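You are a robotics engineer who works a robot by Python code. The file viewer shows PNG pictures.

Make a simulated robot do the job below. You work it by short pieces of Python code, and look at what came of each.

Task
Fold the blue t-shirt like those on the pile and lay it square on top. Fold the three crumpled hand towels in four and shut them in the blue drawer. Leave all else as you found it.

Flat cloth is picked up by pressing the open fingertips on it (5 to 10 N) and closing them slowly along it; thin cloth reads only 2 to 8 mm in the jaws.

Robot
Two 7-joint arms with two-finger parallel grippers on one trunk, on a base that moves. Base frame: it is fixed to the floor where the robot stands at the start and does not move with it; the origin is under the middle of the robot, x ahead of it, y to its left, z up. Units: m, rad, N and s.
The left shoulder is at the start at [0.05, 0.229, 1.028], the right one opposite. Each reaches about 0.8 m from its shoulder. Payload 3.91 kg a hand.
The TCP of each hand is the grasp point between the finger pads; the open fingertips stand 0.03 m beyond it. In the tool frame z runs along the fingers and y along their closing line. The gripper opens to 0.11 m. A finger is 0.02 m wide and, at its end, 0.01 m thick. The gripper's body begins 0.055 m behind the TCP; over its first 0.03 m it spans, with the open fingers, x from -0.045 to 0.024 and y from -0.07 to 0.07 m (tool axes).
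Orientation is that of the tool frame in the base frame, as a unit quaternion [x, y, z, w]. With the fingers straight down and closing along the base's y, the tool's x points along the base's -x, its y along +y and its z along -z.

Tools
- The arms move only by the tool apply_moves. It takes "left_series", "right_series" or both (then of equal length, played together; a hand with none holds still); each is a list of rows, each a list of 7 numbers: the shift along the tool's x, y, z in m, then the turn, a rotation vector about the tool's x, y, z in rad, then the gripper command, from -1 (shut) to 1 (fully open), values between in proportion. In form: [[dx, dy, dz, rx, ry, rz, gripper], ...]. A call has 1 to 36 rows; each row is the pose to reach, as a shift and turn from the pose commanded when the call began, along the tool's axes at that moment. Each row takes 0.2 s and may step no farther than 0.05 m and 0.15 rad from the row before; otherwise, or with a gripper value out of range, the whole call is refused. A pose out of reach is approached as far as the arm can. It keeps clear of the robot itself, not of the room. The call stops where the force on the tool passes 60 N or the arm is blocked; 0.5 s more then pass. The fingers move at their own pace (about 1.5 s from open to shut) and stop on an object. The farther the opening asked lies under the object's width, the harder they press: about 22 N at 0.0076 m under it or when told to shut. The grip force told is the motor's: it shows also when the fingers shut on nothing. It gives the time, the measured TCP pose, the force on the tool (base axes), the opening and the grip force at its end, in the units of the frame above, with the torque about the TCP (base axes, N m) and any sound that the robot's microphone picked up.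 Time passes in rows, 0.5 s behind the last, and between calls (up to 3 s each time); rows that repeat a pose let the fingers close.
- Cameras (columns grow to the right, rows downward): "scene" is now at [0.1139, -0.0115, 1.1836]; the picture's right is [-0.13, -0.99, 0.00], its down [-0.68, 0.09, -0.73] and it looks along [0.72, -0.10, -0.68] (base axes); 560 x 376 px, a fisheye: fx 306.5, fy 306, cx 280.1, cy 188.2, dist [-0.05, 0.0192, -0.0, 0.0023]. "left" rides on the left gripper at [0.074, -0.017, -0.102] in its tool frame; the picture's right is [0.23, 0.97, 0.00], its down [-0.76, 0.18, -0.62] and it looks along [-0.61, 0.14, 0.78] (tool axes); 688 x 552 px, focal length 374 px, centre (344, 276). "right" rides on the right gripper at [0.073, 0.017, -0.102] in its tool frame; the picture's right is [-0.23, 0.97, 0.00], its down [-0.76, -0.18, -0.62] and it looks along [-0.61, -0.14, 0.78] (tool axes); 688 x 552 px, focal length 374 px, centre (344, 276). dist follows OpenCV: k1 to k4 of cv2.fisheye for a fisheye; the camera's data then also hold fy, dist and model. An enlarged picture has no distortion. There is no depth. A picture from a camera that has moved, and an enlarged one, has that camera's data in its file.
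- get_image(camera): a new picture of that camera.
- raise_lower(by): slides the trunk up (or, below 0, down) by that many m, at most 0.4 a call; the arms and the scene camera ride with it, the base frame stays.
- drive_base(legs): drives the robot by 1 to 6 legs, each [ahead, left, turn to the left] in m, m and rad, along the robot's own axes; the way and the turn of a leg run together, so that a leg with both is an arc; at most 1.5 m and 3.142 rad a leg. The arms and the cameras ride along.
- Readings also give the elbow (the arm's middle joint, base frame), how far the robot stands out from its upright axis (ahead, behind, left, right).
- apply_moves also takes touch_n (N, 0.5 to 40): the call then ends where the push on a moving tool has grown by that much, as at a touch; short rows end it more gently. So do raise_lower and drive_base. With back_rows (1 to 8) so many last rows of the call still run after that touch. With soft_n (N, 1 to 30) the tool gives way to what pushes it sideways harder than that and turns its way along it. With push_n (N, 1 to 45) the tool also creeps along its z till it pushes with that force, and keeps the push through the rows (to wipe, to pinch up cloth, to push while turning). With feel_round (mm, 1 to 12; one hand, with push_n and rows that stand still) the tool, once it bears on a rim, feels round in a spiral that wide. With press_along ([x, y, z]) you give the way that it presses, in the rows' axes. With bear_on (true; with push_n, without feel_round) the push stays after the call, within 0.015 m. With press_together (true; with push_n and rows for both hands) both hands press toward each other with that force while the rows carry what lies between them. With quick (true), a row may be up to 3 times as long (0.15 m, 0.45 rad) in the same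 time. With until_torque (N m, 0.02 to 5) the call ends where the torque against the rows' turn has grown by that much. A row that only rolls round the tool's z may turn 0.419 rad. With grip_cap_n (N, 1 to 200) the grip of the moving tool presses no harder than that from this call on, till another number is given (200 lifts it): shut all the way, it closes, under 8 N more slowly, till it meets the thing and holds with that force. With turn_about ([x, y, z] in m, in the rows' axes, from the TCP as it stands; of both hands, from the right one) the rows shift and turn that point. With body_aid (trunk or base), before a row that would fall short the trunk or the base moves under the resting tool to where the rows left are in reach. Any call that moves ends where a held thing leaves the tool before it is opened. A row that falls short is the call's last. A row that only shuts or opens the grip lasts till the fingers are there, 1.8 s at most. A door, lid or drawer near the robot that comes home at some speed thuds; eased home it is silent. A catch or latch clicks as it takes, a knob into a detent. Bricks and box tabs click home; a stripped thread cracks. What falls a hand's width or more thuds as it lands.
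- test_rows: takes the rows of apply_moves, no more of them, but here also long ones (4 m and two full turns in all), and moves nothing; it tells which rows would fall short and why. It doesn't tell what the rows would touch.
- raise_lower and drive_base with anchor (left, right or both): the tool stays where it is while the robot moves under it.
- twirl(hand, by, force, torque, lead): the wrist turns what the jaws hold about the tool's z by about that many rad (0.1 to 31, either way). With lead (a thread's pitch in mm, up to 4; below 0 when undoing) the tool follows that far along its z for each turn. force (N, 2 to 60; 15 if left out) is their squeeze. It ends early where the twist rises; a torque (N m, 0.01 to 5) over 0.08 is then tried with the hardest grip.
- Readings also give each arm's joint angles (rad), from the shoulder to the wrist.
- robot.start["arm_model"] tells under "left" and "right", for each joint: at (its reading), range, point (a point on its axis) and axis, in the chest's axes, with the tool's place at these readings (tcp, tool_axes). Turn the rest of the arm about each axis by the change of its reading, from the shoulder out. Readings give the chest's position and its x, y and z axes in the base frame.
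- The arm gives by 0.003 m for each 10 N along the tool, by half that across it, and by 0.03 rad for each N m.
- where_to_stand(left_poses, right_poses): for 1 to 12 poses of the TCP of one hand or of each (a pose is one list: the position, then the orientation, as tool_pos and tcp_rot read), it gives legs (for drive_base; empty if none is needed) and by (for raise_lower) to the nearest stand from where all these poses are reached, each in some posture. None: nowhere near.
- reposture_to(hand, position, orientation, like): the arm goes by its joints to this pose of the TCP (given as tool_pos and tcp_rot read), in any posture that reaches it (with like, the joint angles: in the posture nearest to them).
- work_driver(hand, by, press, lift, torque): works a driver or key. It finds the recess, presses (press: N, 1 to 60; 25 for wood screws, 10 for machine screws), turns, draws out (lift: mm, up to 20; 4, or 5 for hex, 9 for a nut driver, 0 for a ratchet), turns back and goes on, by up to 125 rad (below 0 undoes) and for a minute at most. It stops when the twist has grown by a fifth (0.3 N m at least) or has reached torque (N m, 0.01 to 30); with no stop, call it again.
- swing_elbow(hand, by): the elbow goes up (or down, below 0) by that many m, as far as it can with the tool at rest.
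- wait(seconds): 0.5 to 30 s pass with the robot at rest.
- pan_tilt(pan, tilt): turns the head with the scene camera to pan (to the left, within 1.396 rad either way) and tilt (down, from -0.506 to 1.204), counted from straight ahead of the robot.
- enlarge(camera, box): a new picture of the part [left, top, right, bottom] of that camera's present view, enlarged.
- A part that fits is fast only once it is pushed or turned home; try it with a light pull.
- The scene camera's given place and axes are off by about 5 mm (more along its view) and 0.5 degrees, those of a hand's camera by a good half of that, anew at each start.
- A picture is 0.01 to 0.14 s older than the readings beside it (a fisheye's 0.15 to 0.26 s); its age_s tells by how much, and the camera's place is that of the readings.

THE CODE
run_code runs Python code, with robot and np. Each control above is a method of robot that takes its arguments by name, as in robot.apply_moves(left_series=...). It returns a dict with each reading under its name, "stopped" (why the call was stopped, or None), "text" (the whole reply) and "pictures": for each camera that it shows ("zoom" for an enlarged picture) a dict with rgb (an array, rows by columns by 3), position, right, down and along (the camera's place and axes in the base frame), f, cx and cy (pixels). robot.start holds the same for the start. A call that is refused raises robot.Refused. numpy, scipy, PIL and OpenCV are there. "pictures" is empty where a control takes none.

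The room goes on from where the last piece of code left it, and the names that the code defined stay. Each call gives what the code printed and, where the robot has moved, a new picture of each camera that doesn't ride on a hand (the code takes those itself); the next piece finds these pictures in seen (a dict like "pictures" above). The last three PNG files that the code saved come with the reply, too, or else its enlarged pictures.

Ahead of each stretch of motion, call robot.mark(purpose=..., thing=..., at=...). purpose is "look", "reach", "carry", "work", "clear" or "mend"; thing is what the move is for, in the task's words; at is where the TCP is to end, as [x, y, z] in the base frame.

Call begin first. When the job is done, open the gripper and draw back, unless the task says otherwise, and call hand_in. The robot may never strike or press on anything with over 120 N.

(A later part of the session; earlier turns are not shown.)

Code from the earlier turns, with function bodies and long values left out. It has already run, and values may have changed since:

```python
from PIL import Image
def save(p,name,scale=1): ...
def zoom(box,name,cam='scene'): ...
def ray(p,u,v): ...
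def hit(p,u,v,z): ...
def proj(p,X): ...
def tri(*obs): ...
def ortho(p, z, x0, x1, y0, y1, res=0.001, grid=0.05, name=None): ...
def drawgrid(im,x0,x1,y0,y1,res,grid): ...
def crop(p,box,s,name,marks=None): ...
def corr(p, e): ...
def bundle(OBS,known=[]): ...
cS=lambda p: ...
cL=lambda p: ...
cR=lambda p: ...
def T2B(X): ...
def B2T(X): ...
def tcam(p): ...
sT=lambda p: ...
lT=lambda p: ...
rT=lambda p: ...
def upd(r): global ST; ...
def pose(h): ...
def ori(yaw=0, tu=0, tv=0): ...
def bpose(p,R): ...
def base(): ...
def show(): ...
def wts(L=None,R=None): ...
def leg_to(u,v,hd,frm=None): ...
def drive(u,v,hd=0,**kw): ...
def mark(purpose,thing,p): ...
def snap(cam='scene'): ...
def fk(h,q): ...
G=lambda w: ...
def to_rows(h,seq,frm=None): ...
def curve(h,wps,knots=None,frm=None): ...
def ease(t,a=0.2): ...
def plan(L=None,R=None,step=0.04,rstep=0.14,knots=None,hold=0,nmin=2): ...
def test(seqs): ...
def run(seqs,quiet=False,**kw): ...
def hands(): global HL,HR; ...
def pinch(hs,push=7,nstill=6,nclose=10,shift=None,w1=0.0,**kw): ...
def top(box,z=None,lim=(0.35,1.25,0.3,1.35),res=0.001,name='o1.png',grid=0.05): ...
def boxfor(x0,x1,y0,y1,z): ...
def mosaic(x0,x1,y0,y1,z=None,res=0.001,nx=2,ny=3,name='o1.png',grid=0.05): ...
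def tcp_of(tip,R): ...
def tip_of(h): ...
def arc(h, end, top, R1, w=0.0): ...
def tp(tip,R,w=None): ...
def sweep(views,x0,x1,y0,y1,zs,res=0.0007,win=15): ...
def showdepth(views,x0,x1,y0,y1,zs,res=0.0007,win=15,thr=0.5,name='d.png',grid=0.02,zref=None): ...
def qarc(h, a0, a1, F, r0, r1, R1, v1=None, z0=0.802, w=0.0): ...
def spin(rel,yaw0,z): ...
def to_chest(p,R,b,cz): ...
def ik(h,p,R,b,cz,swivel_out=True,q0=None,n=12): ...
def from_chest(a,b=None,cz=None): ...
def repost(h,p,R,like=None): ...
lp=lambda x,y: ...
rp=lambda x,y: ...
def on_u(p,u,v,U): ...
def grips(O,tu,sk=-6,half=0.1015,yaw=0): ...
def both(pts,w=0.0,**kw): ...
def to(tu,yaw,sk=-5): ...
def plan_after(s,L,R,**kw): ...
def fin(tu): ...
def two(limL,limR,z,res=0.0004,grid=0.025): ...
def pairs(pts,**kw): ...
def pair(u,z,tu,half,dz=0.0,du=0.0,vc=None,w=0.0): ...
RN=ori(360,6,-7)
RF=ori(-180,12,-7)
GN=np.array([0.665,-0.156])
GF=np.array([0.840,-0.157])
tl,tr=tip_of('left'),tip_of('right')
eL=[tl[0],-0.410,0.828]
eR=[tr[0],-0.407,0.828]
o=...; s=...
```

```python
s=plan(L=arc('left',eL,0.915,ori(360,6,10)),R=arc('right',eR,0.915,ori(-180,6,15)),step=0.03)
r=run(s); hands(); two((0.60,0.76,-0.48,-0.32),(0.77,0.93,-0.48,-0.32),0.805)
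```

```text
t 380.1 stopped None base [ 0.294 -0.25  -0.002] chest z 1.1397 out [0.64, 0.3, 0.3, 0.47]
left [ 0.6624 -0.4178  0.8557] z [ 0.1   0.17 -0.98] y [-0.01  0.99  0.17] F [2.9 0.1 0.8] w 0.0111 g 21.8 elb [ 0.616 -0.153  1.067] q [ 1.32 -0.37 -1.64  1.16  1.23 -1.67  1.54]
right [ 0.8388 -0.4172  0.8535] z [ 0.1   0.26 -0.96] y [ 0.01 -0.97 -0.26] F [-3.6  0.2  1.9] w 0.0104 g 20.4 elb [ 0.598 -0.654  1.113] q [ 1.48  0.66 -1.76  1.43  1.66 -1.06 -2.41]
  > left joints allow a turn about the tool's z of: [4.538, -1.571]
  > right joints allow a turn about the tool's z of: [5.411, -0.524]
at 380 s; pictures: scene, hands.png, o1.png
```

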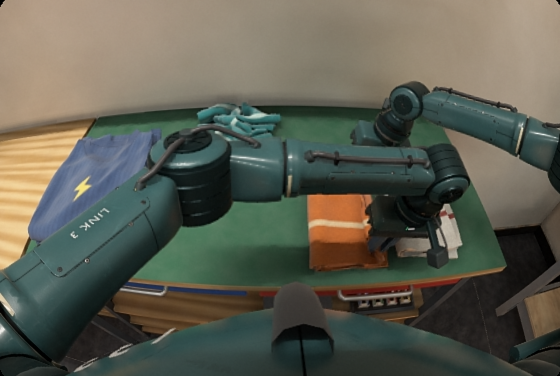

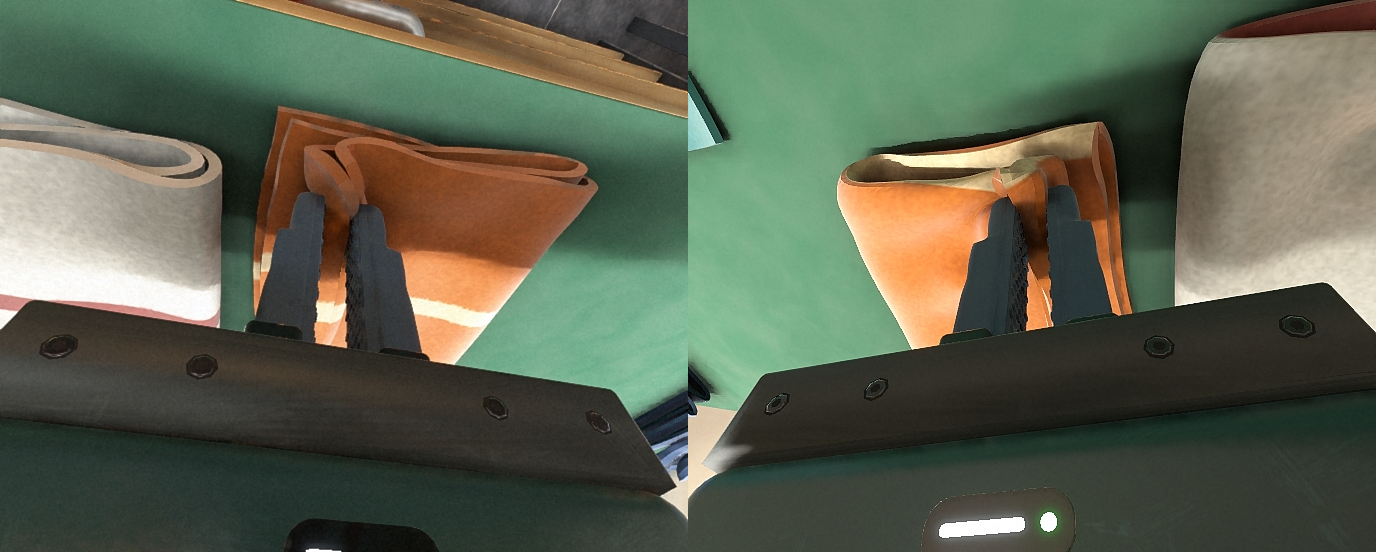

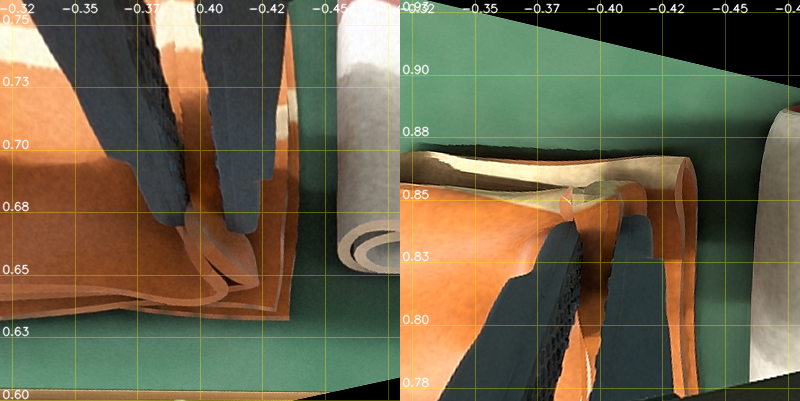

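```python
tl,tr=tip_of('left'),tip_of('right');Rl,Rr=pose('left')[1],pose('right')[1]
mark('clear','orange hand towel',[0.76,-0.10,1.01])
s={'left':[tp(tl+[0,-0.002*k,0.001*k],ori(360,6,10-1.5*k),0.035) for k in (1,2,3)],'right':[tp(tr+[0,-0.002*k,0.001*k],Rr,0.035) for k in (1,2,3)]}
s=plan_after(s,[tp(tl+[0,-0.028,0.02],ori(360,6,-2),0.035),tp(tl+[0.005,-0.02,0.075],ori(348,6,-6),0.04),tp([0.70,-0.27,0.96],ori(310,6,-4),0.04),tp([0.76,-0.10,0.98],ori(270,5),0.04)],
               [tp(tr+[0,-0.03,0.02],ori(-180,6,10),0.035),tp(tr+[0,-0.035,0.075],ori(-192,6,3),0.04),tp([0.81,-0.42,0.96],ori(-230,6,0),0.04),tp([0.78,-0.38,0.98],ori(-270,5),0.04)],step=0.045,knots=[0,0.8,1.6,2.8,4])
o=test(s)
if 'every row is in reach' in o['text']:
    r=run(s); hands()
    m=mosaic(0.6,1.17,-0.65,0.05,z=0.805,res=0.0007,nx=2,ny=2,grid=0.05,name='o2.png')
    z=zoom([185,95,295,185],'z1.png')
```

```text
test: 24 rows; every row is in reach
t 385.2 stopped None base [ 0.294 -0.25  -0.002] chest z 1.1405 out [0.54, 0.3, 0.47, 0.45]
left [ 0.7591 -0.1002  1.0082] z [ 0.08  0.   -1.  ] y [ 1.   -0.    0.08] F [-0.5 -0.  -0.1] w 0.0412 g 0.0 elb [0.6   0.155 1.134] q [ 1.53  0.67 -1.34  1.79  1.51 -1.75 -0.46]
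right [ 0.7785 -0.3796  1.0099] z [ 0.09  0.   -1.  ] y [-1.   -0.   -0.09] F [0.3 0.3 0.1] w 0.0384 g 0.2 elb [ 0.602 -0.634  1.215] q [ 1.87  0.58 -1.78  1.69  1.73 -1.46 -0.49]
  > left joints allow a turn about the tool's z of: [2.443, -3.491]
  > right joints allow a turn about the tool's z of: [3.491, -2.443]
z1.png (560, 560, 3) {'position': array([ 0.3276, -0.3436,  1.288 ]), 'right': array([-2.534e-01, -9.674e-01,  1.000e-04]), 'down': array([-0.7263,  0.1902, -0.6606]), 'along': array([ 0.639 , -0.1675, -0.7508]), 'f': 1454.1, 'cx': 486.4, 'cy': 526.3, 'age_s': 0.223}
at 385 s; pictures: scene, hands.png, o2.png, z1.png
```

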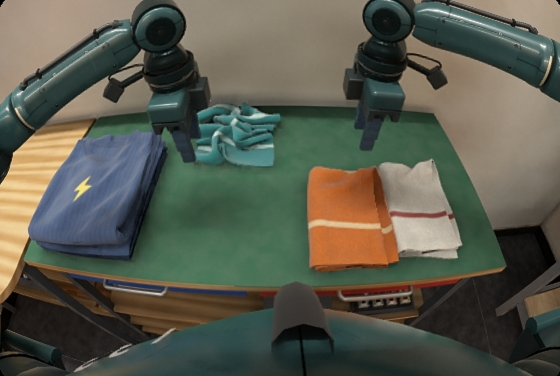

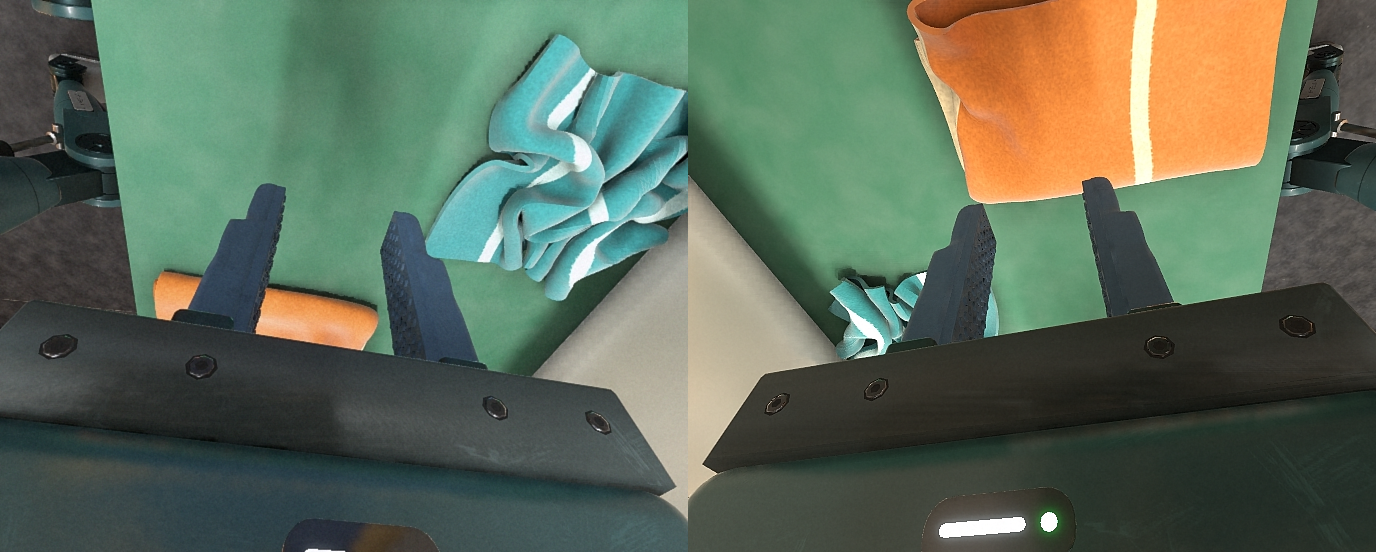

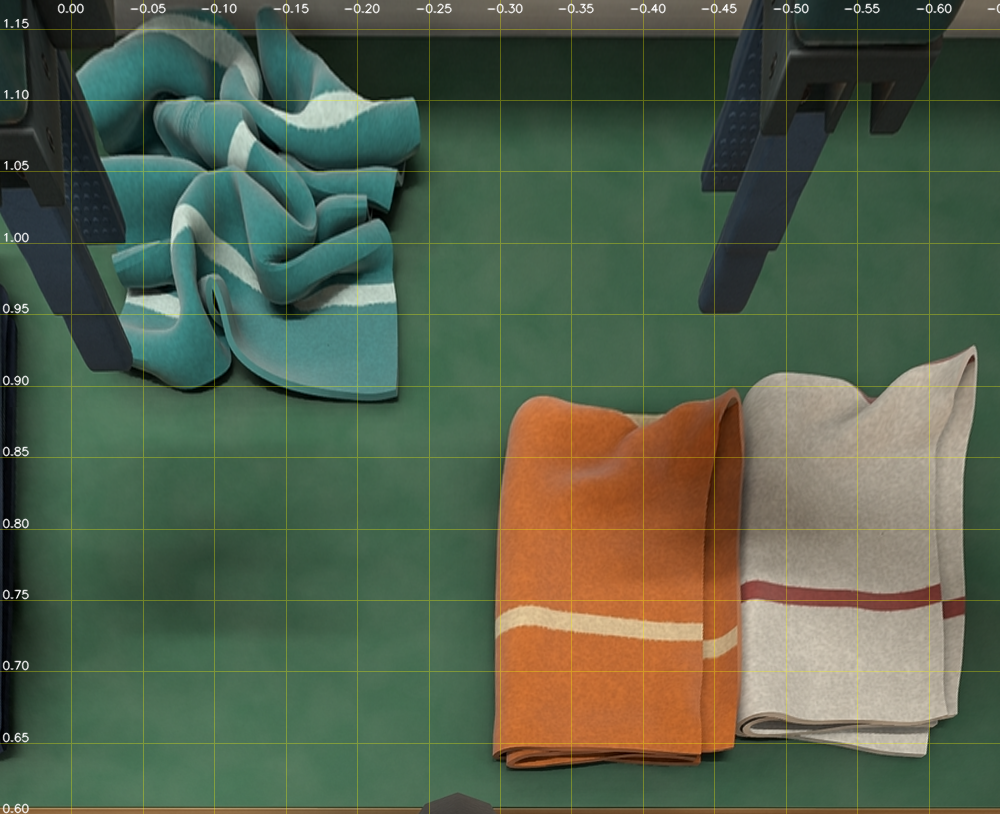

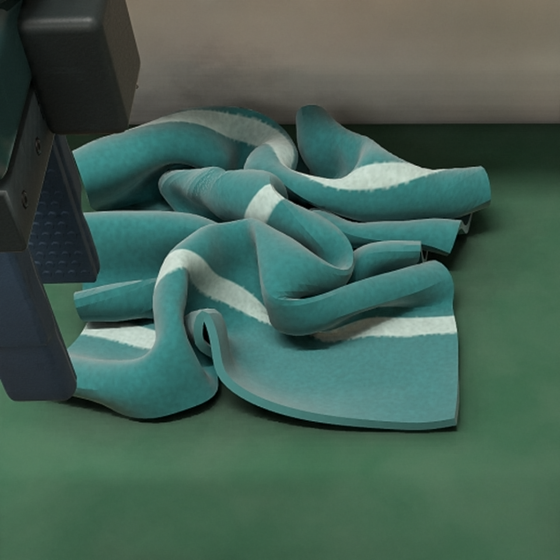

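```python
TZ=lT(zoom([440,10,660,200],'z1.png',cam='left'))
TZ2=lT(zoom([400,100,640,310],'z2.png',cam='left'))
a=ortho(HL,0.81,0.86,1.15,-0.26,0.05,res=0.0004,grid=0.025,name='o1.png')
```

```text
z1.png (552, 688, 3) {'position': array([ 0.7036, -0.2112,  1.1093]), 'right': array([ 0.9969, -0.0249,  0.0749]), 'down': array([-0.0669, -0.7706,  0.6338]), 'along': array([ 0.0419, -0.6368, -0.7698]), 'f': 1088.2, 'cx': -254.5, 'cy': 772.8, 'age_s': 0.089}
z2.png (552, 688, 3) {'position': array([ 0.7036, -0.2112,  1.1093]), 'right': array([ 0.9969, -0.0249,  0.0749]), 'down': array([-0.0669, -0.7706,  0.6338]), 'along': array([ 0.0419, -0.6368, -0.7698]), 'f': 984.5, 'cx': -118.6, 'cy': 462.6, 'age_s': 0.089}
at 385 s; pictures: z1.png, z2.png, o1.png
```

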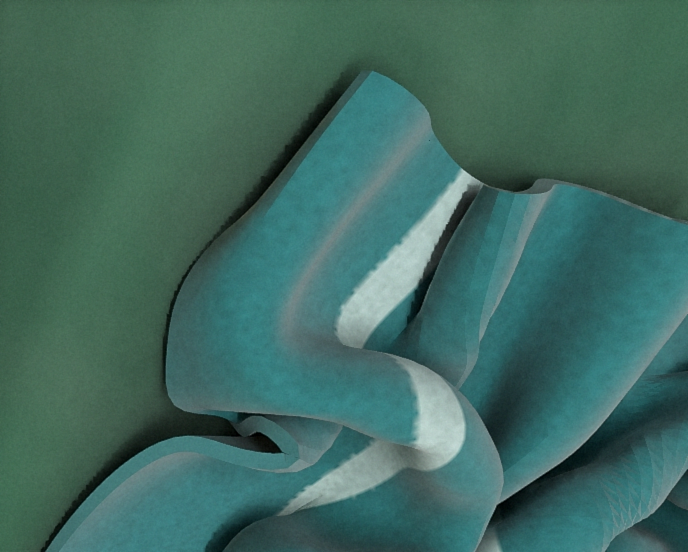

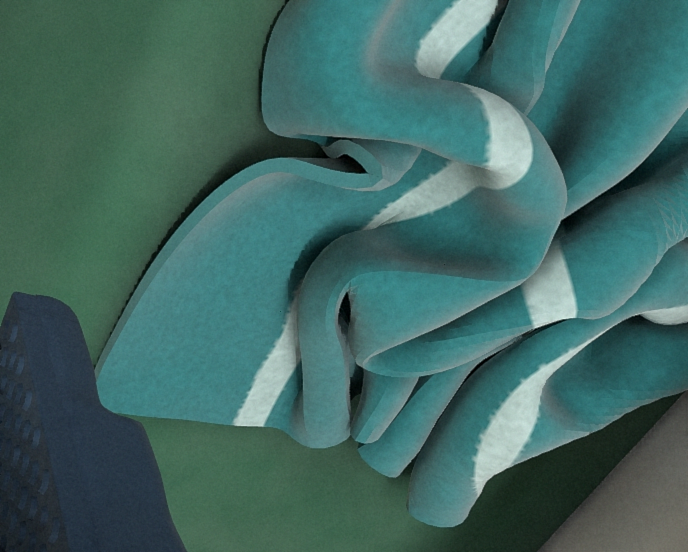

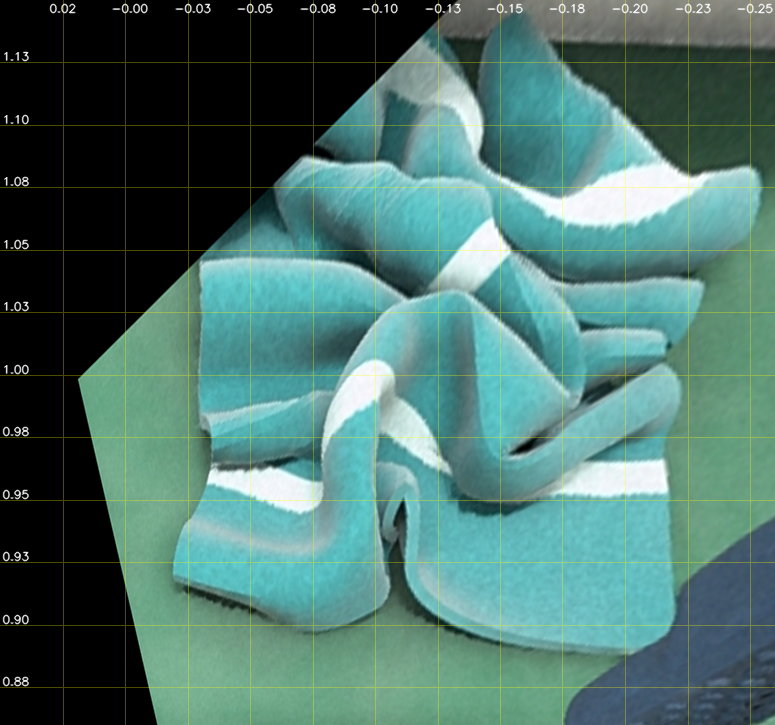

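```python
GL=np.array([0.921,-0.041]);GRr=np.array([0.910,-0.209])
mark('reach','teal hand towel',[*GL,0.895])
drive(0.315,-0.14)
RLt=ori(250,3.5,-2);RRt=ori(-270,3.5)
s=plan(L=[tp([0.87,-0.025,0.94],ori(258,4),0.035),tp([*GL,0.868],RLt,0.03)],R=[tp([0.87,-0.235,0.94],ori(-270,4),0.04),tp([*GRr,0.868],RRt,0.04)],step=0.035)
o=test(s)
o2=test(plan_after(s,[tp([GL[0]+0.012,GL[1]-0.004,0.797],RLt,0.03)],[tp([GRr[0]+0.014,GRr[1],0.797],RRt,0.04)]))
TS=sT(zoom([225,100,325,180],'z1.png'))
if 'every row is in reach' in o['text'] and 'every row is in reach' in o2['text']:
    r=run(s); hands(); two((0.86,1.02,-0.12,0.04),(0.86,1.02,-0.28,-0.12),0.801)
```

```text
t 387.1 stopped None base [ 0.314 -0.137 -0.004] chest z 1.1406 out [0.54, 0.3, 0.47, 0.45]
left [0.7791 0.0118 1.0079] z [ 0.08  0.   -1.  ] y [1.   0.   0.08] F [-0.7  0.1 -0.2] w 0.0412 g 0.1 elb [0.62  0.267 1.134] q [ 1.53  0.67 -1.34  1.8   1.51 -1.75 -0.46]
right [ 0.7984 -0.2688  1.0095] z [ 0.09  0.   -1.  ] y [-1.   -0.   -0.09] F [0.  0.  0.1] w 0.0384 g 0.0 elb [ 0.622 -0.523  1.214] q [ 1.86  0.59 -1.78  1.7   1.74 -1.46 -0.49]
test: 7 rows; every row is in reach
test: 9 rows; every row is in reach
z1.png (560, 560, 3) {'position': array([ 0.3754, -0.2409,  1.288 ]), 'right': array([-2.533e-01, -9.674e-01,  3.000e-04]), 'down': array([-0.7263,  0.19  , -0.6606]), 'along': array([ 0.639 , -0.1675, -0.7508]), 'f': 1642.8, 'cx': 308.8, 'cy': 549.5, 'age_s': 0.215}
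t 389.0 stopped None base [ 0.314 -0.137 -0.004] chest z 1.1398 out [0.66, 0.3, 0.35, 0.33]
left [ 0.919  -0.0403  0.8974] z [ 0.06 -0.03 -1.  ] y [ 0.94 -0.34  0.07] F [-0.7 -0.1 -0.3] w 0.0311 g 0.0 elb [0.667 0.145 1.092] q [ 1.4   0.24 -1.42  0.96  1.36 -1.5  -1.22]
right [ 0.9076 -0.2079  0.8979] z [ 0.06  0.   -1.  ] y [-1.   -0.   -0.06] F [0.3 0.2 0.3] w 0.0384 g 0.1 elb [ 0.672 -0.403  1.14 ] q [ 1.59  0.18 -1.81  0.97  1.68 -1.34 -0.78]
  > left joints allow a turn about the tool's z of: [1.745, -4.189]
  > right joints allow a turn about the tool's z of: [3.84, -2.094]
at 389 s; pictures: scene, z1.png, hands.png, o1.png
```

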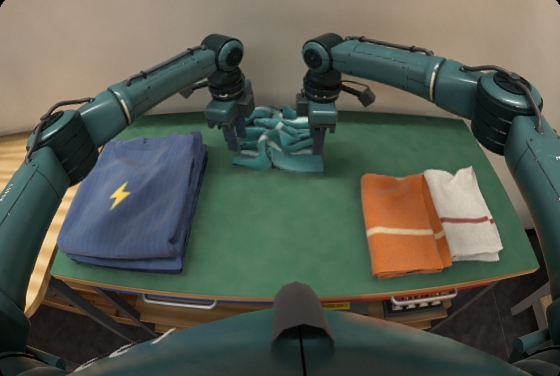

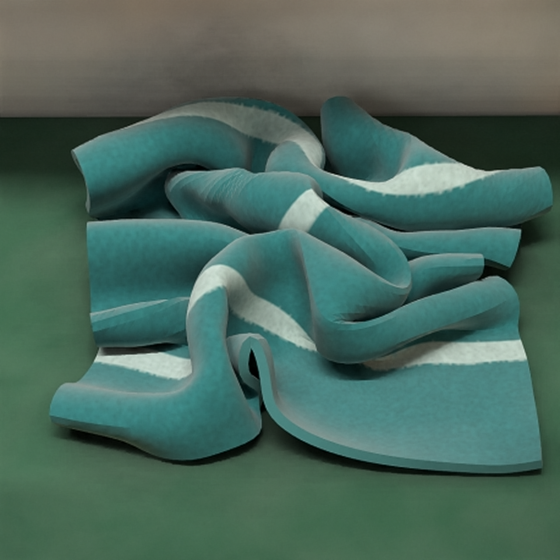

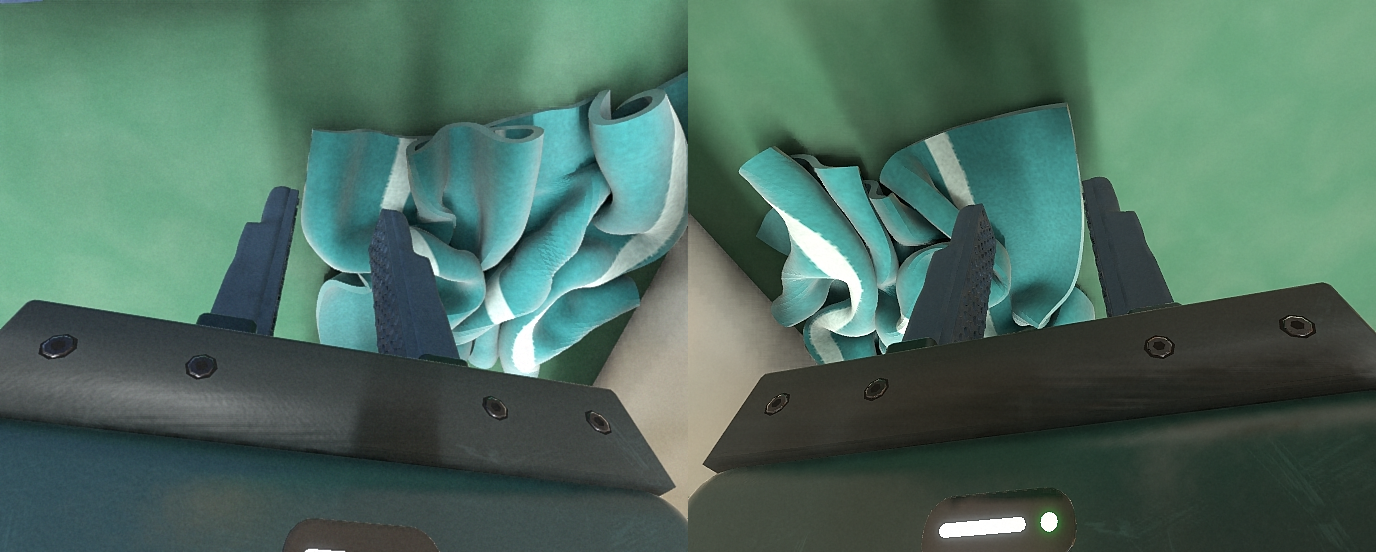

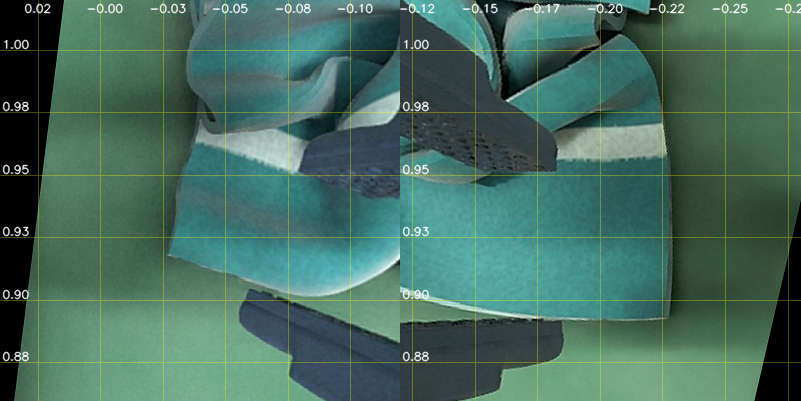

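```python
print('corner',tri((TS,50,417),(HL,313,130)),tri((TZ,372,72),(HL,313,130)))
print('hump',tri((TS,62,384),(HL,362,130)),tri((TZ,430,118),(HL,362,130)))
print('stripe',tri((TS,97,355),(HL,404,139)),tri((TZ,468,175),(HL,404,139)))
print('right corner',tri((TS,541,462),(HR,378,105)))
z=zoom([280,100,440,240],'z1.png',cam='left')
```

```text
corner (array([ 0.9188, -0.0234,  0.8107]), [0.001, 0.001]) (array([ 0.9187, -0.021 ,  0.816 ]), [0.0018, 0.0018])
hump (array([ 0.9423, -0.0267,  0.8085]), [0.002, 0.002]) (array([ 0.9423, -0.0261,  0.8111]), [0.0017, 0.0017])
stripe (array([ 0.9651, -0.0378,  0.8035]), [0.0004, 0.0004]) (array([ 0.9637, -0.0352,  0.8069]), [0.0017, 0.0017])
right corner (array([ 0.8935, -0.2268,  0.8077]), [0.0009, 0.0009])
z1.png (552, 688, 3) {'position': array([ 0.9019, -0.1963,  0.9985]), 'right': array([ 0.9287, -0.3653,  0.0631]), 'down': array([-0.3186, -0.6995,  0.6396]), 'along': array([-0.1894, -0.6141, -0.7661]), 'f': 1476.8, 'cx': 280.9, 'cy': 693.9, 'age_s': 0.076}
at 389 s; pictures: z1.png
```

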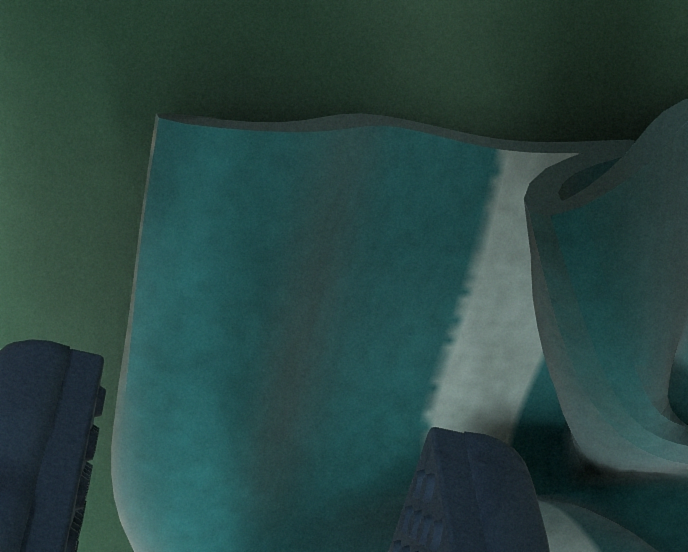

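```python
GL=np.array([0.9265,-0.0455]);GRr=np.array([0.9105,-0.209])
mark('reach','teal hand towel',[*GL,0.831])
r=run(plan(L=[tp([*GL,0.807],RLt,0.037)],R=[tp([*GRr,0.806],RRt,0.04)],step=0.025),quiet=True)
r=pinch(['left','right'],push=7,nstill=4,nclose=8,shift={'left':[0.012,-0.004,0.001],'right':[0.014,0,0.001]})
hands()
```

```text
t 393.5 stopped None base [ 0.314 -0.137 -0.004] chest z 1.1412 out [0.68, 0.3, 0.31, 0.3]
left [ 0.9351 -0.0481  0.8308] z [ 0.06 -0.04 -1.  ] y [ 0.94 -0.35  0.07] F [-4.8  1.2  5.3] w 0.008 g 11.7 elb [0.665 0.105 1.065] q [ 1.31  0.11 -1.45  0.68  1.34 -1.36 -1.35]
right [ 0.9214 -0.21    0.8292] z [ 0.06 -0.   -1.  ] y [-1.    0.   -0.06] F [-5.1 -1.4  8. ] w 0.0083 g 10.0 elb [ 0.671 -0.373  1.095] q [ 1.44  0.08 -1.81  0.74  1.62 -1.26 -0.89]
  > left joints allow a turn about the tool's z of: [1.571, -4.363]
  > right joints allow a turn about the tool's z of: [3.84, -2.094]
at 394 s; pictures: scene, hands.png
```

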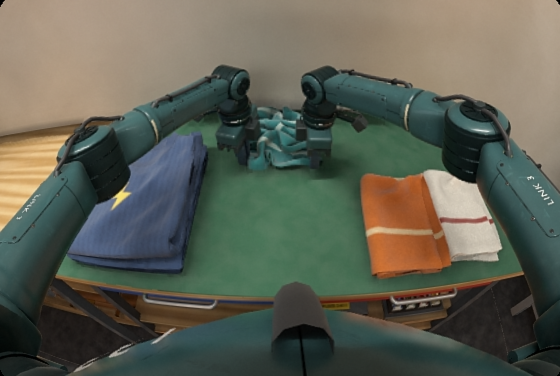

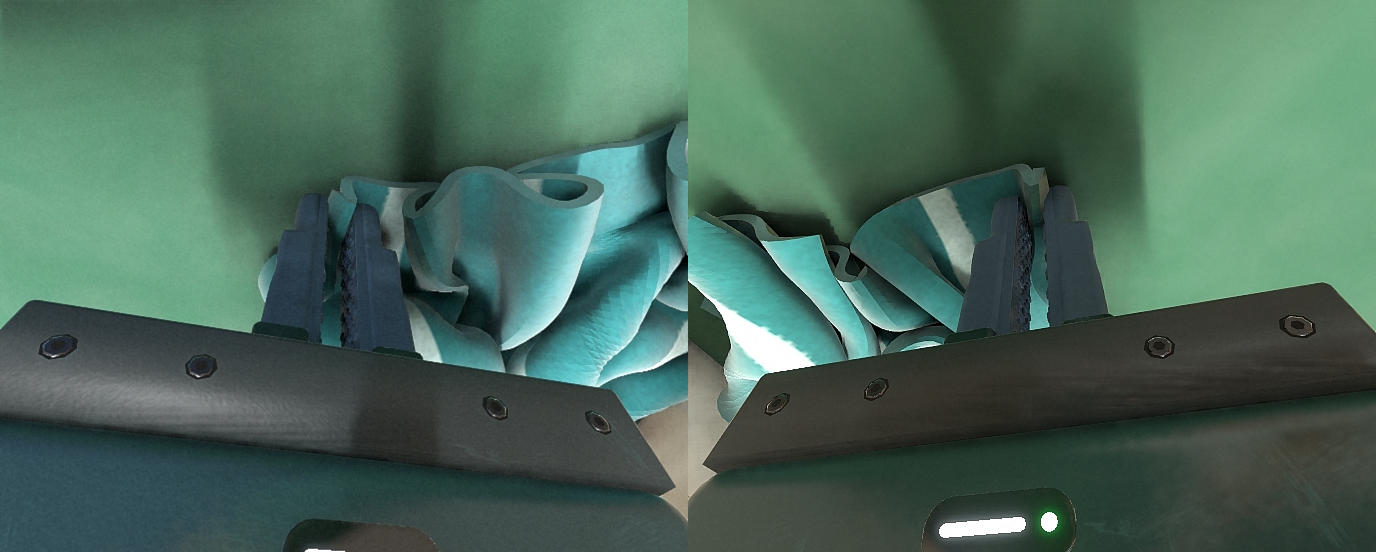

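```python
VC=-0.133
mark('work','teal hand towel',[0.77,-0.02,1.13])
s=plan(L=[tp([0.915,-0.045,0.90],ori(260,5),0),pair(0.78,1.11,14,0.113)[0]],R=[tp([0.91,-0.212,0.90],ori(-270,5),0),pair(0.78,1.11,14,0.113)[1]],step=0.035)
o=test(s)
if 'every row is in reach' in o['text']:
    r=run(s); hands()
    sc=snap('scene'); Image.fromarray(sc['rgb']).resize((1120,752),Image.BICUBIC).save('sc.png')
```

```text
test: 14 rows; every row is in reach
t 396.8 stopped None base [ 0.314 -0.137 -0.004] chest z 1.1408 out [0.5, 0.3, 0.44, 0.44]
left [ 0.7749 -0.0214  1.1361] z [ 0.24  0.   -0.97] y [0.97 0.01 0.24] F [-0.7 -0.3 -0.4] w 0.0064 g 8.2 elb [0.62  0.243 1.229] q [ 1.89  0.58 -1.4   1.75  1.68 -1.77 -0.38]
right [ 0.7757 -0.2467  1.136 ] z [ 0.24  0.   -0.97] y [-0.97  0.   -0.24] F [ 0.4  0.  -0.3] w 0.0062 g 4.7 elb [ 0.606 -0.516  1.267] q [ 2.05  0.56 -1.6   1.74  1.79 -1.63 -0.39]
  > left joints allow a turn about the tool's z of: [2.618, -3.316]
  > right joints allow a turn about the tool's z of: [3.491, -2.618]
at 398 s; pictures: scene, hands.png, sc.png
```

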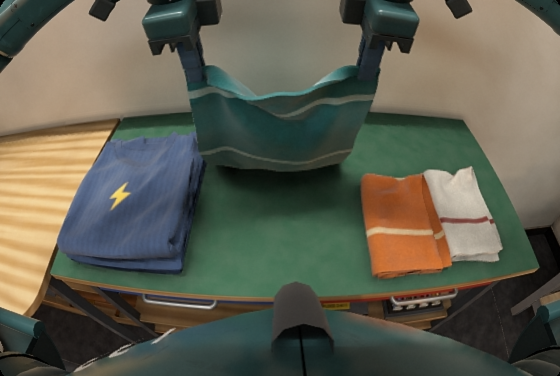

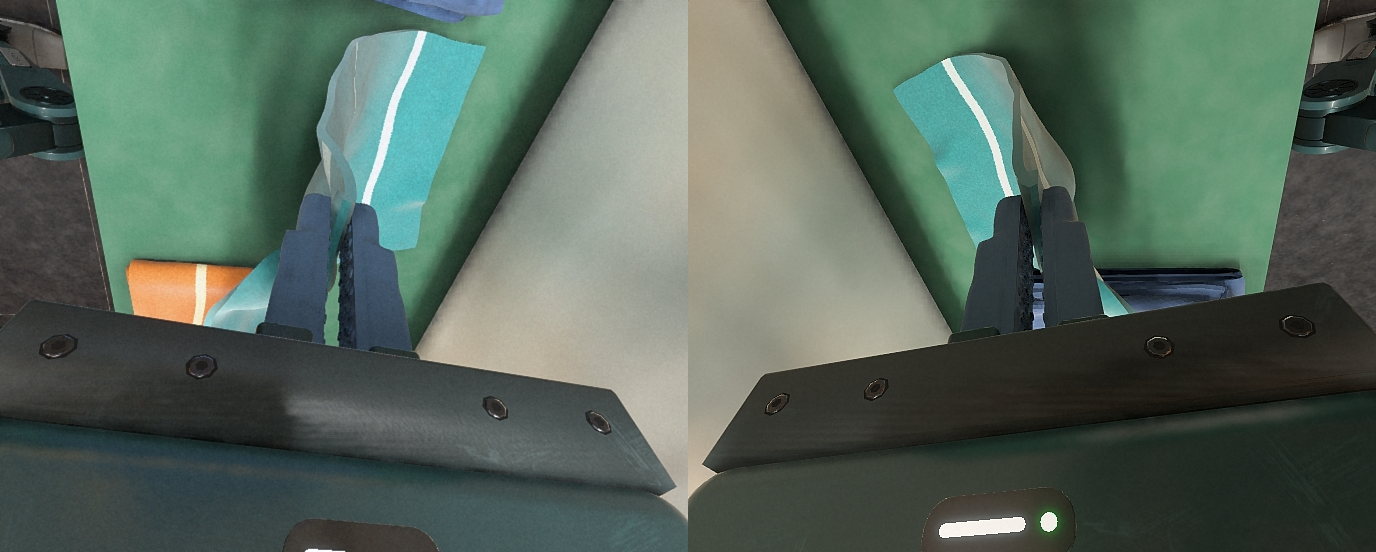

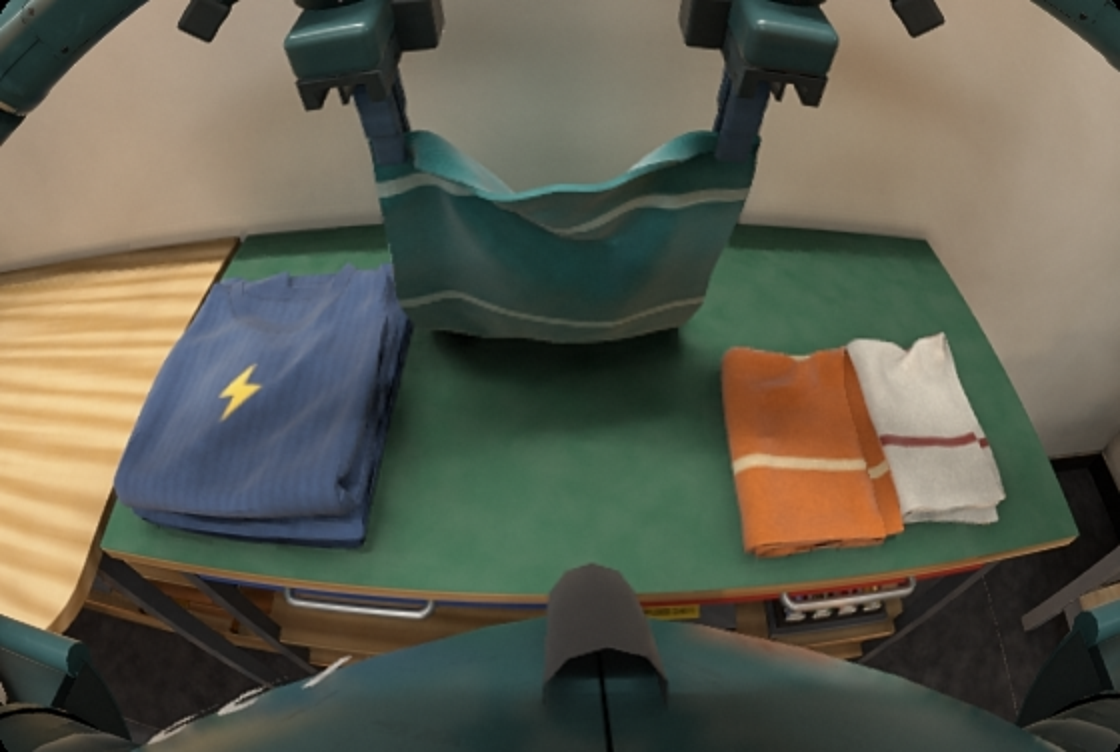

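```python
mark('work','teal hand towel',[0.555,-0.008,1.32])
upd(robot.raise_lower(by=0.10))
drive(0.19,-0.11)
VC=-0.133
s=pairs([(0.575,1.30,42,0.124)],step=0.03)
o=test(s)
if 'every row is in reach' in o['text']:
    r=run(s); hands()
    sc=snap('scene'); Image.fromarray(sc['rgb']).resize((1120,752),Image.BICUBIC).save('sc.png')
```

```text
t 401.3 stopped None base [ 0.191 -0.115  0.002] chest z 1.2414 out [0.5, 0.3, 0.45, 0.44]
left [0.6534 0.006  1.2355] z [ 0.24  0.   -0.97] y [0.97 0.01 0.24] F [-0.6 -0.4 -0.6] w 0.0064 g 8.8 elb [0.497 0.271 1.33 ] q [ 1.89  0.58 -1.4   1.75  1.68 -1.77 -0.38]
right [ 0.6548 -0.2195  1.235 ] z [ 0.24  0.01 -0.97] y [-0.97  0.   -0.24] F [ 0.4  0.  -0.2] w 0.0062 g 5.0 elb [ 0.486 -0.49   1.367] q [ 2.05  0.56 -1.6   1.74  1.78 -1.63 -0.39]
test: 6 rows; every row is in reach
t 403.1 stopped None base [ 0.19  -0.115  0.002] chest z 1.2417 out [0.39, 0.3, 0.46, 0.5]
left [ 0.5537 -0.0088  1.3216] z [ 0.67  0.   -0.74] y [0.74 0.   0.67] F [-1.7 -1.4 -0.8] w 0.0062 g 7.7 elb [0.448 0.285 1.401] q [ 2.21  0.63 -1.32  2.19  1.62 -1.77 -0.01]
right [ 0.5538 -0.2561  1.3221] z [ 0.67  0.   -0.74] y [-0.74 -0.   -0.67] F [0.5 0.3 0. ] w 0.0062 g 4.9 elb [ 0.408 -0.551  1.401] q [ 2.33  0.8  -1.44  2.25  1.68 -1.68 -0.12]
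  > left joints allow a turn about the tool's z of: [2.967, -2.967]
  > right joints allow a turn about the tool's z of: [3.142, -2.793]
at 404 s; pictures: scene, hands.png, sc.png
```

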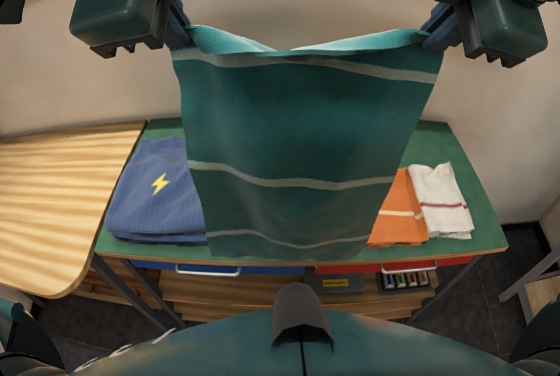

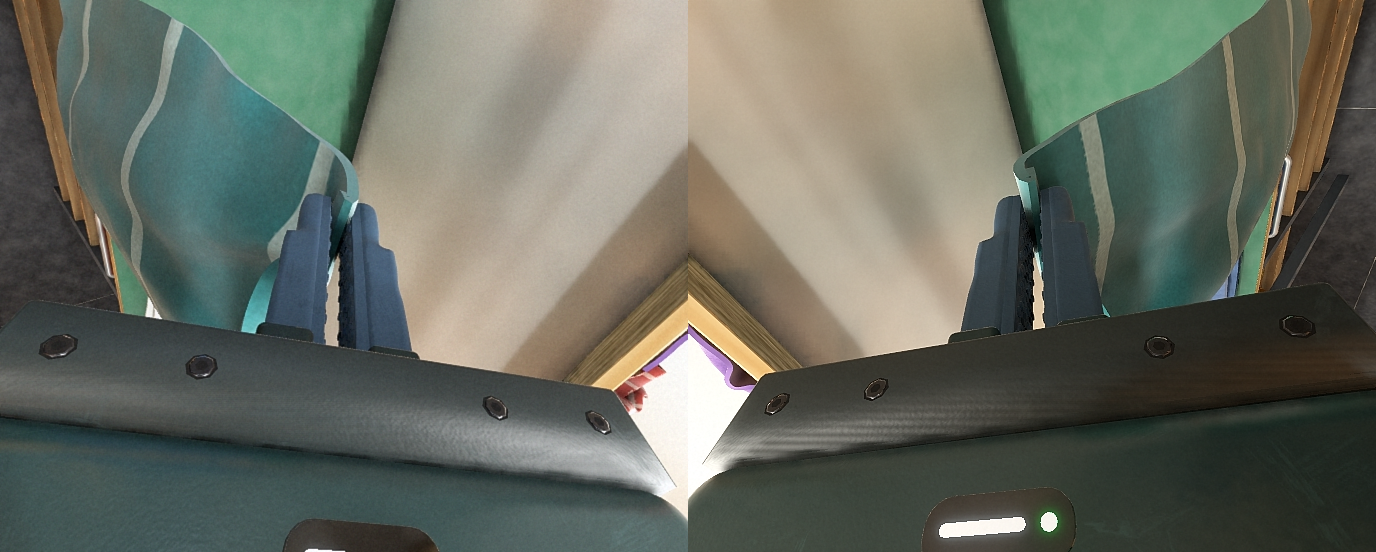

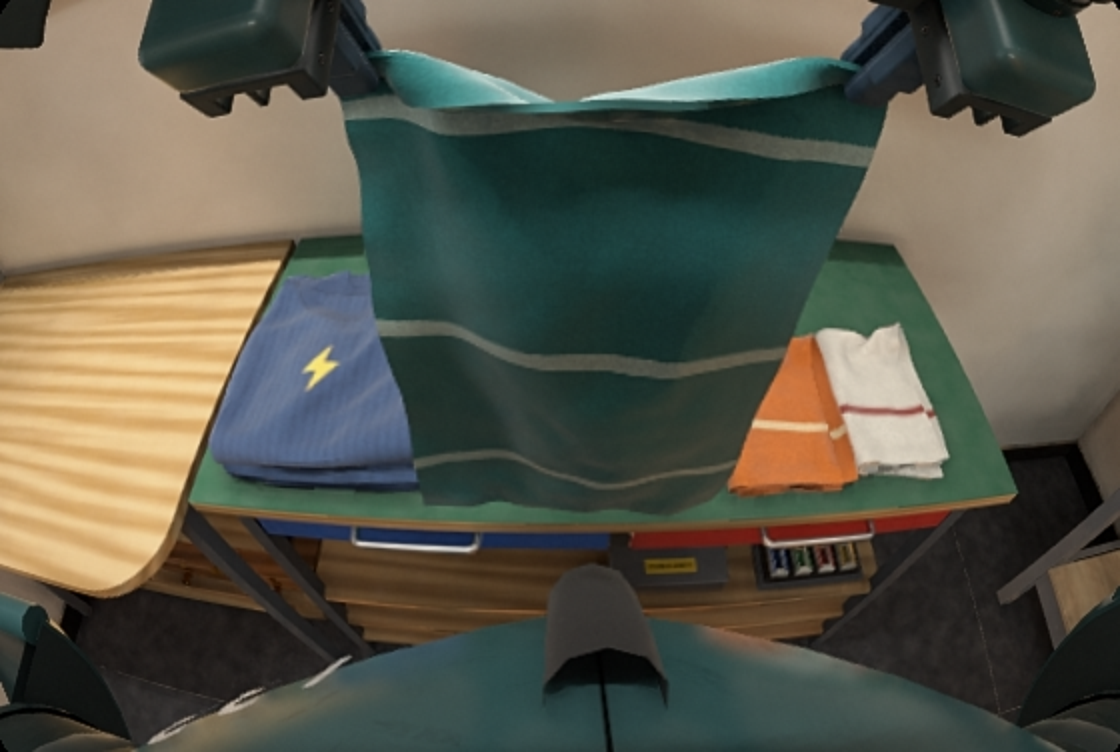

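```python
for nm,px in dict(bl=(424,503),br=(712,500),s3l=(416,464),s3r=(735,464),s2l=(377,327),s2r=(787,352),s1l=(343,110),s1r=(870,157)).items():
    print(nm,[on_u(sc,px[0]/2,px[1]/2,u).round(3) for u in (0.575,0.59,0.61)])
print('s1l',tri((sc,343/2,110/2),(HL,329,144)),'s1r',tri((sc,870/2,157/2),(HR,400,118)))
print('s2l',tri((sc,377/2,327/2),(HL,176,22)),'s2r',tri((sc,787/2,352/2),(HR,538,38)))
print(tip_of('left'),tip_of('right'))
a=robot.enlarge(camera='left',box=[230,110,400,290])['pictures']['zoom'];b=robot.enlarge(camera='right',box=[280,100,450,280])['pictures']['zoom']
Image.fromarray(np.hstack([a['rgb'],b['rgb']])).save('z1.png')
a=robot.enlarge(camera='scene',box=[155,5,245,85])['pictures']['zoom'];b=robot.enlarge(camera='scene',box=[370,10,460,90])['pictures']['zoom']
Image.fromarray(np.hstack([a['rgb'],b['rgb']])).save('z2.png')
```

```text
bl [array([0.575, 0.023, 0.899]), array([0.59 , 0.03 , 0.872]), array([0.61 , 0.039, 0.837])]
br [array([ 0.575, -0.245,  0.905]), array([ 0.59 , -0.252,  0.878]), array([ 0.61 , -0.262,  0.843])]
s3l [array([0.575, 0.017, 0.966]), array([0.59 , 0.023, 0.943]), array([0.61 , 0.032, 0.912])]
s3r [array([ 0.575, -0.253,  0.965]), array([ 0.59 , -0.261,  0.942]), array([ 0.61 , -0.271,  0.912])]
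s2l [array([0.575, 0.013, 1.126]), array([0.59 , 0.019, 1.111]), array([0.61 , 0.028, 1.092])]
s2r [array([ 0.575, -0.26 ,  1.103]), array([ 0.59 , -0.269,  1.087]), array([ 0.61 , -0.28 ,  1.066])]
s1l [array([5.750e-01, 1.000e-03, 1.278e+00]), array([0.59 , 0.007, 1.272]), array([0.61 , 0.015, 1.264])]
s1r [array([ 0.575, -0.274,  1.257]), array([ 0.59 , -0.282,  1.249]), array([ 0.61 , -0.294,  1.24 ])]
s1l (array([0.595 , 0.009 , 1.2702]), [0.0006, 0.0006]) s1r (array([ 0.5766, -0.2748,  1.2554]), [0.0004, 0.0004])
s2l (array([0.5986, 0.0214, 1.1049]), [0.0018, 0.0018]) s2r (array([ 0.5814, -0.2654,  1.0944]), [0.0016, 0.0016])
[ 0.57375764 -0.00877473  1.29931359] [ 0.57390965 -0.25607871  1.29983652]
at 407 s; pictures: z1.png, z2.png
```

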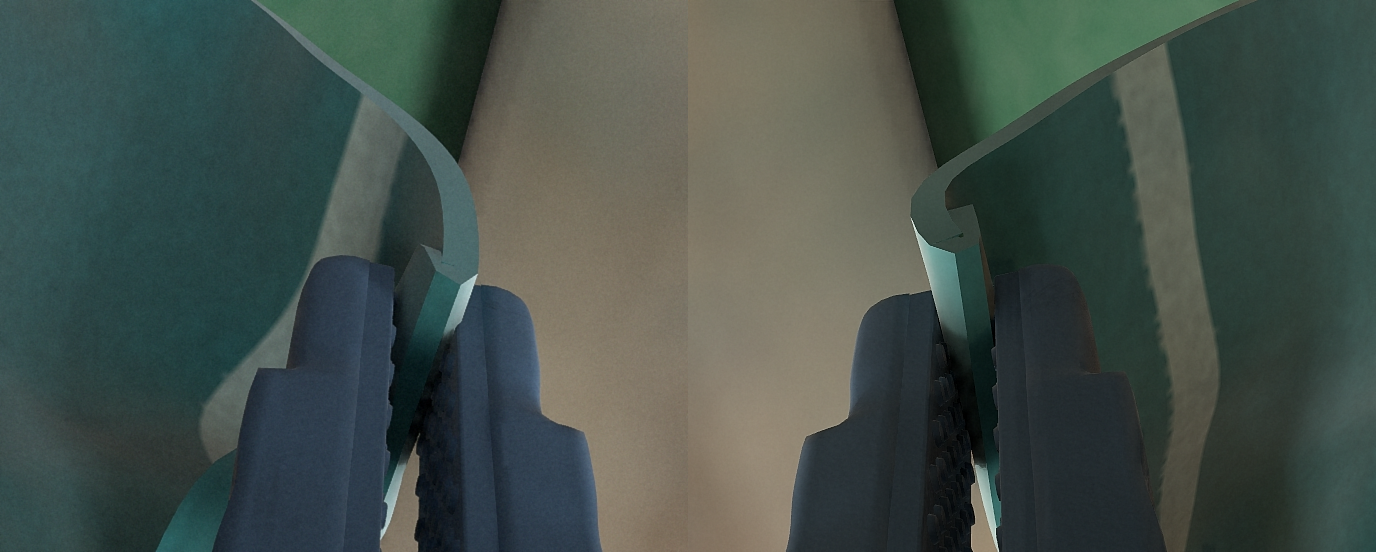

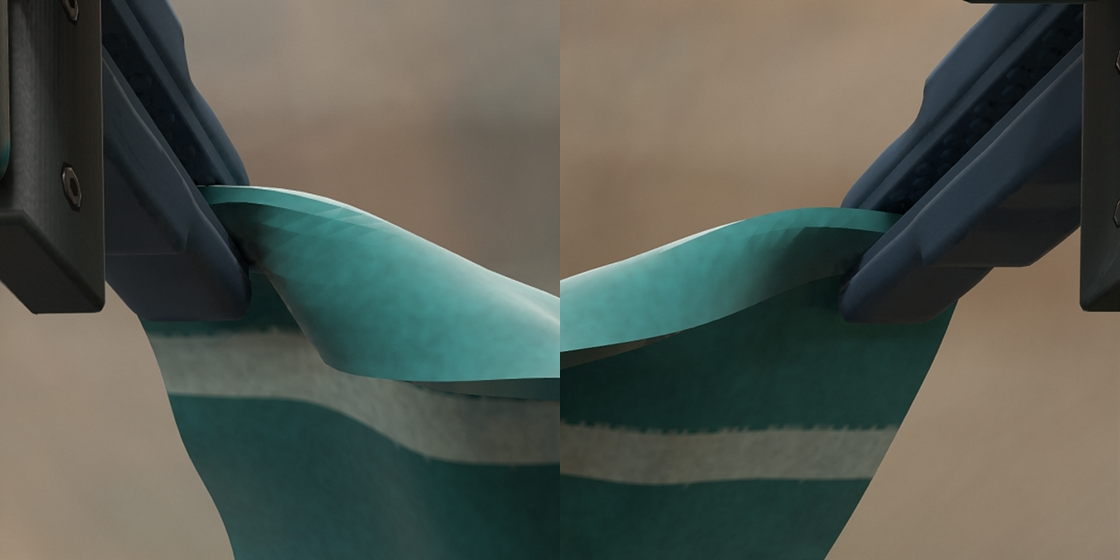

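```python
VC=-0.133
mark('work','teal hand towel',[0.54,-0.005,1.235])
s=pairs([(0.553,1.275,32,0.126,-0.008),(0.548,1.21,25,0.128,-0.012)],step=0.025)
o=test(s)
if 'every row is in reach' in o['text']:
    r=run(s); hands()
    sc=snap('scene'); Image.fromarray(sc['rgb']).resize((1120,752),Image.BICUBIC).save('sc.png')
```

```text
test: 7 rows; every row is in reach
t 409.2 stopped None base [ 0.19  -0.115  0.002] chest z 1.2414 out [0.37, 0.3, 0.47, 0.5]
left [ 0.5358 -0.0051  1.2315] z [ 0.42  0.01 -0.91] y [ 0.91 -0.    0.42] F [-1.1 -0.8 -0.4] w 0.006 g 8.0 elb [0.47  0.291 1.359] q [ 2.03  0.66 -1.38  2.26  1.72 -1.72  0.04]
right [ 0.5347 -0.2613  1.2436] z [ 0.42 -0.   -0.91] y [-0.91  0.   -0.42] F [0.6 0.2 0.2] w 0.006 g 4.4 elb [ 0.423 -0.556  1.373] q [ 2.2   0.83 -1.5   2.3   1.8  -1.64 -0.09]
  > left joints allow a turn about the tool's z of: [2.967, -2.967]
  > right joints allow a turn about the tool's z of: [3.142, -2.967]
at 410 s; pictures: scene, hands.png, sc.png
```

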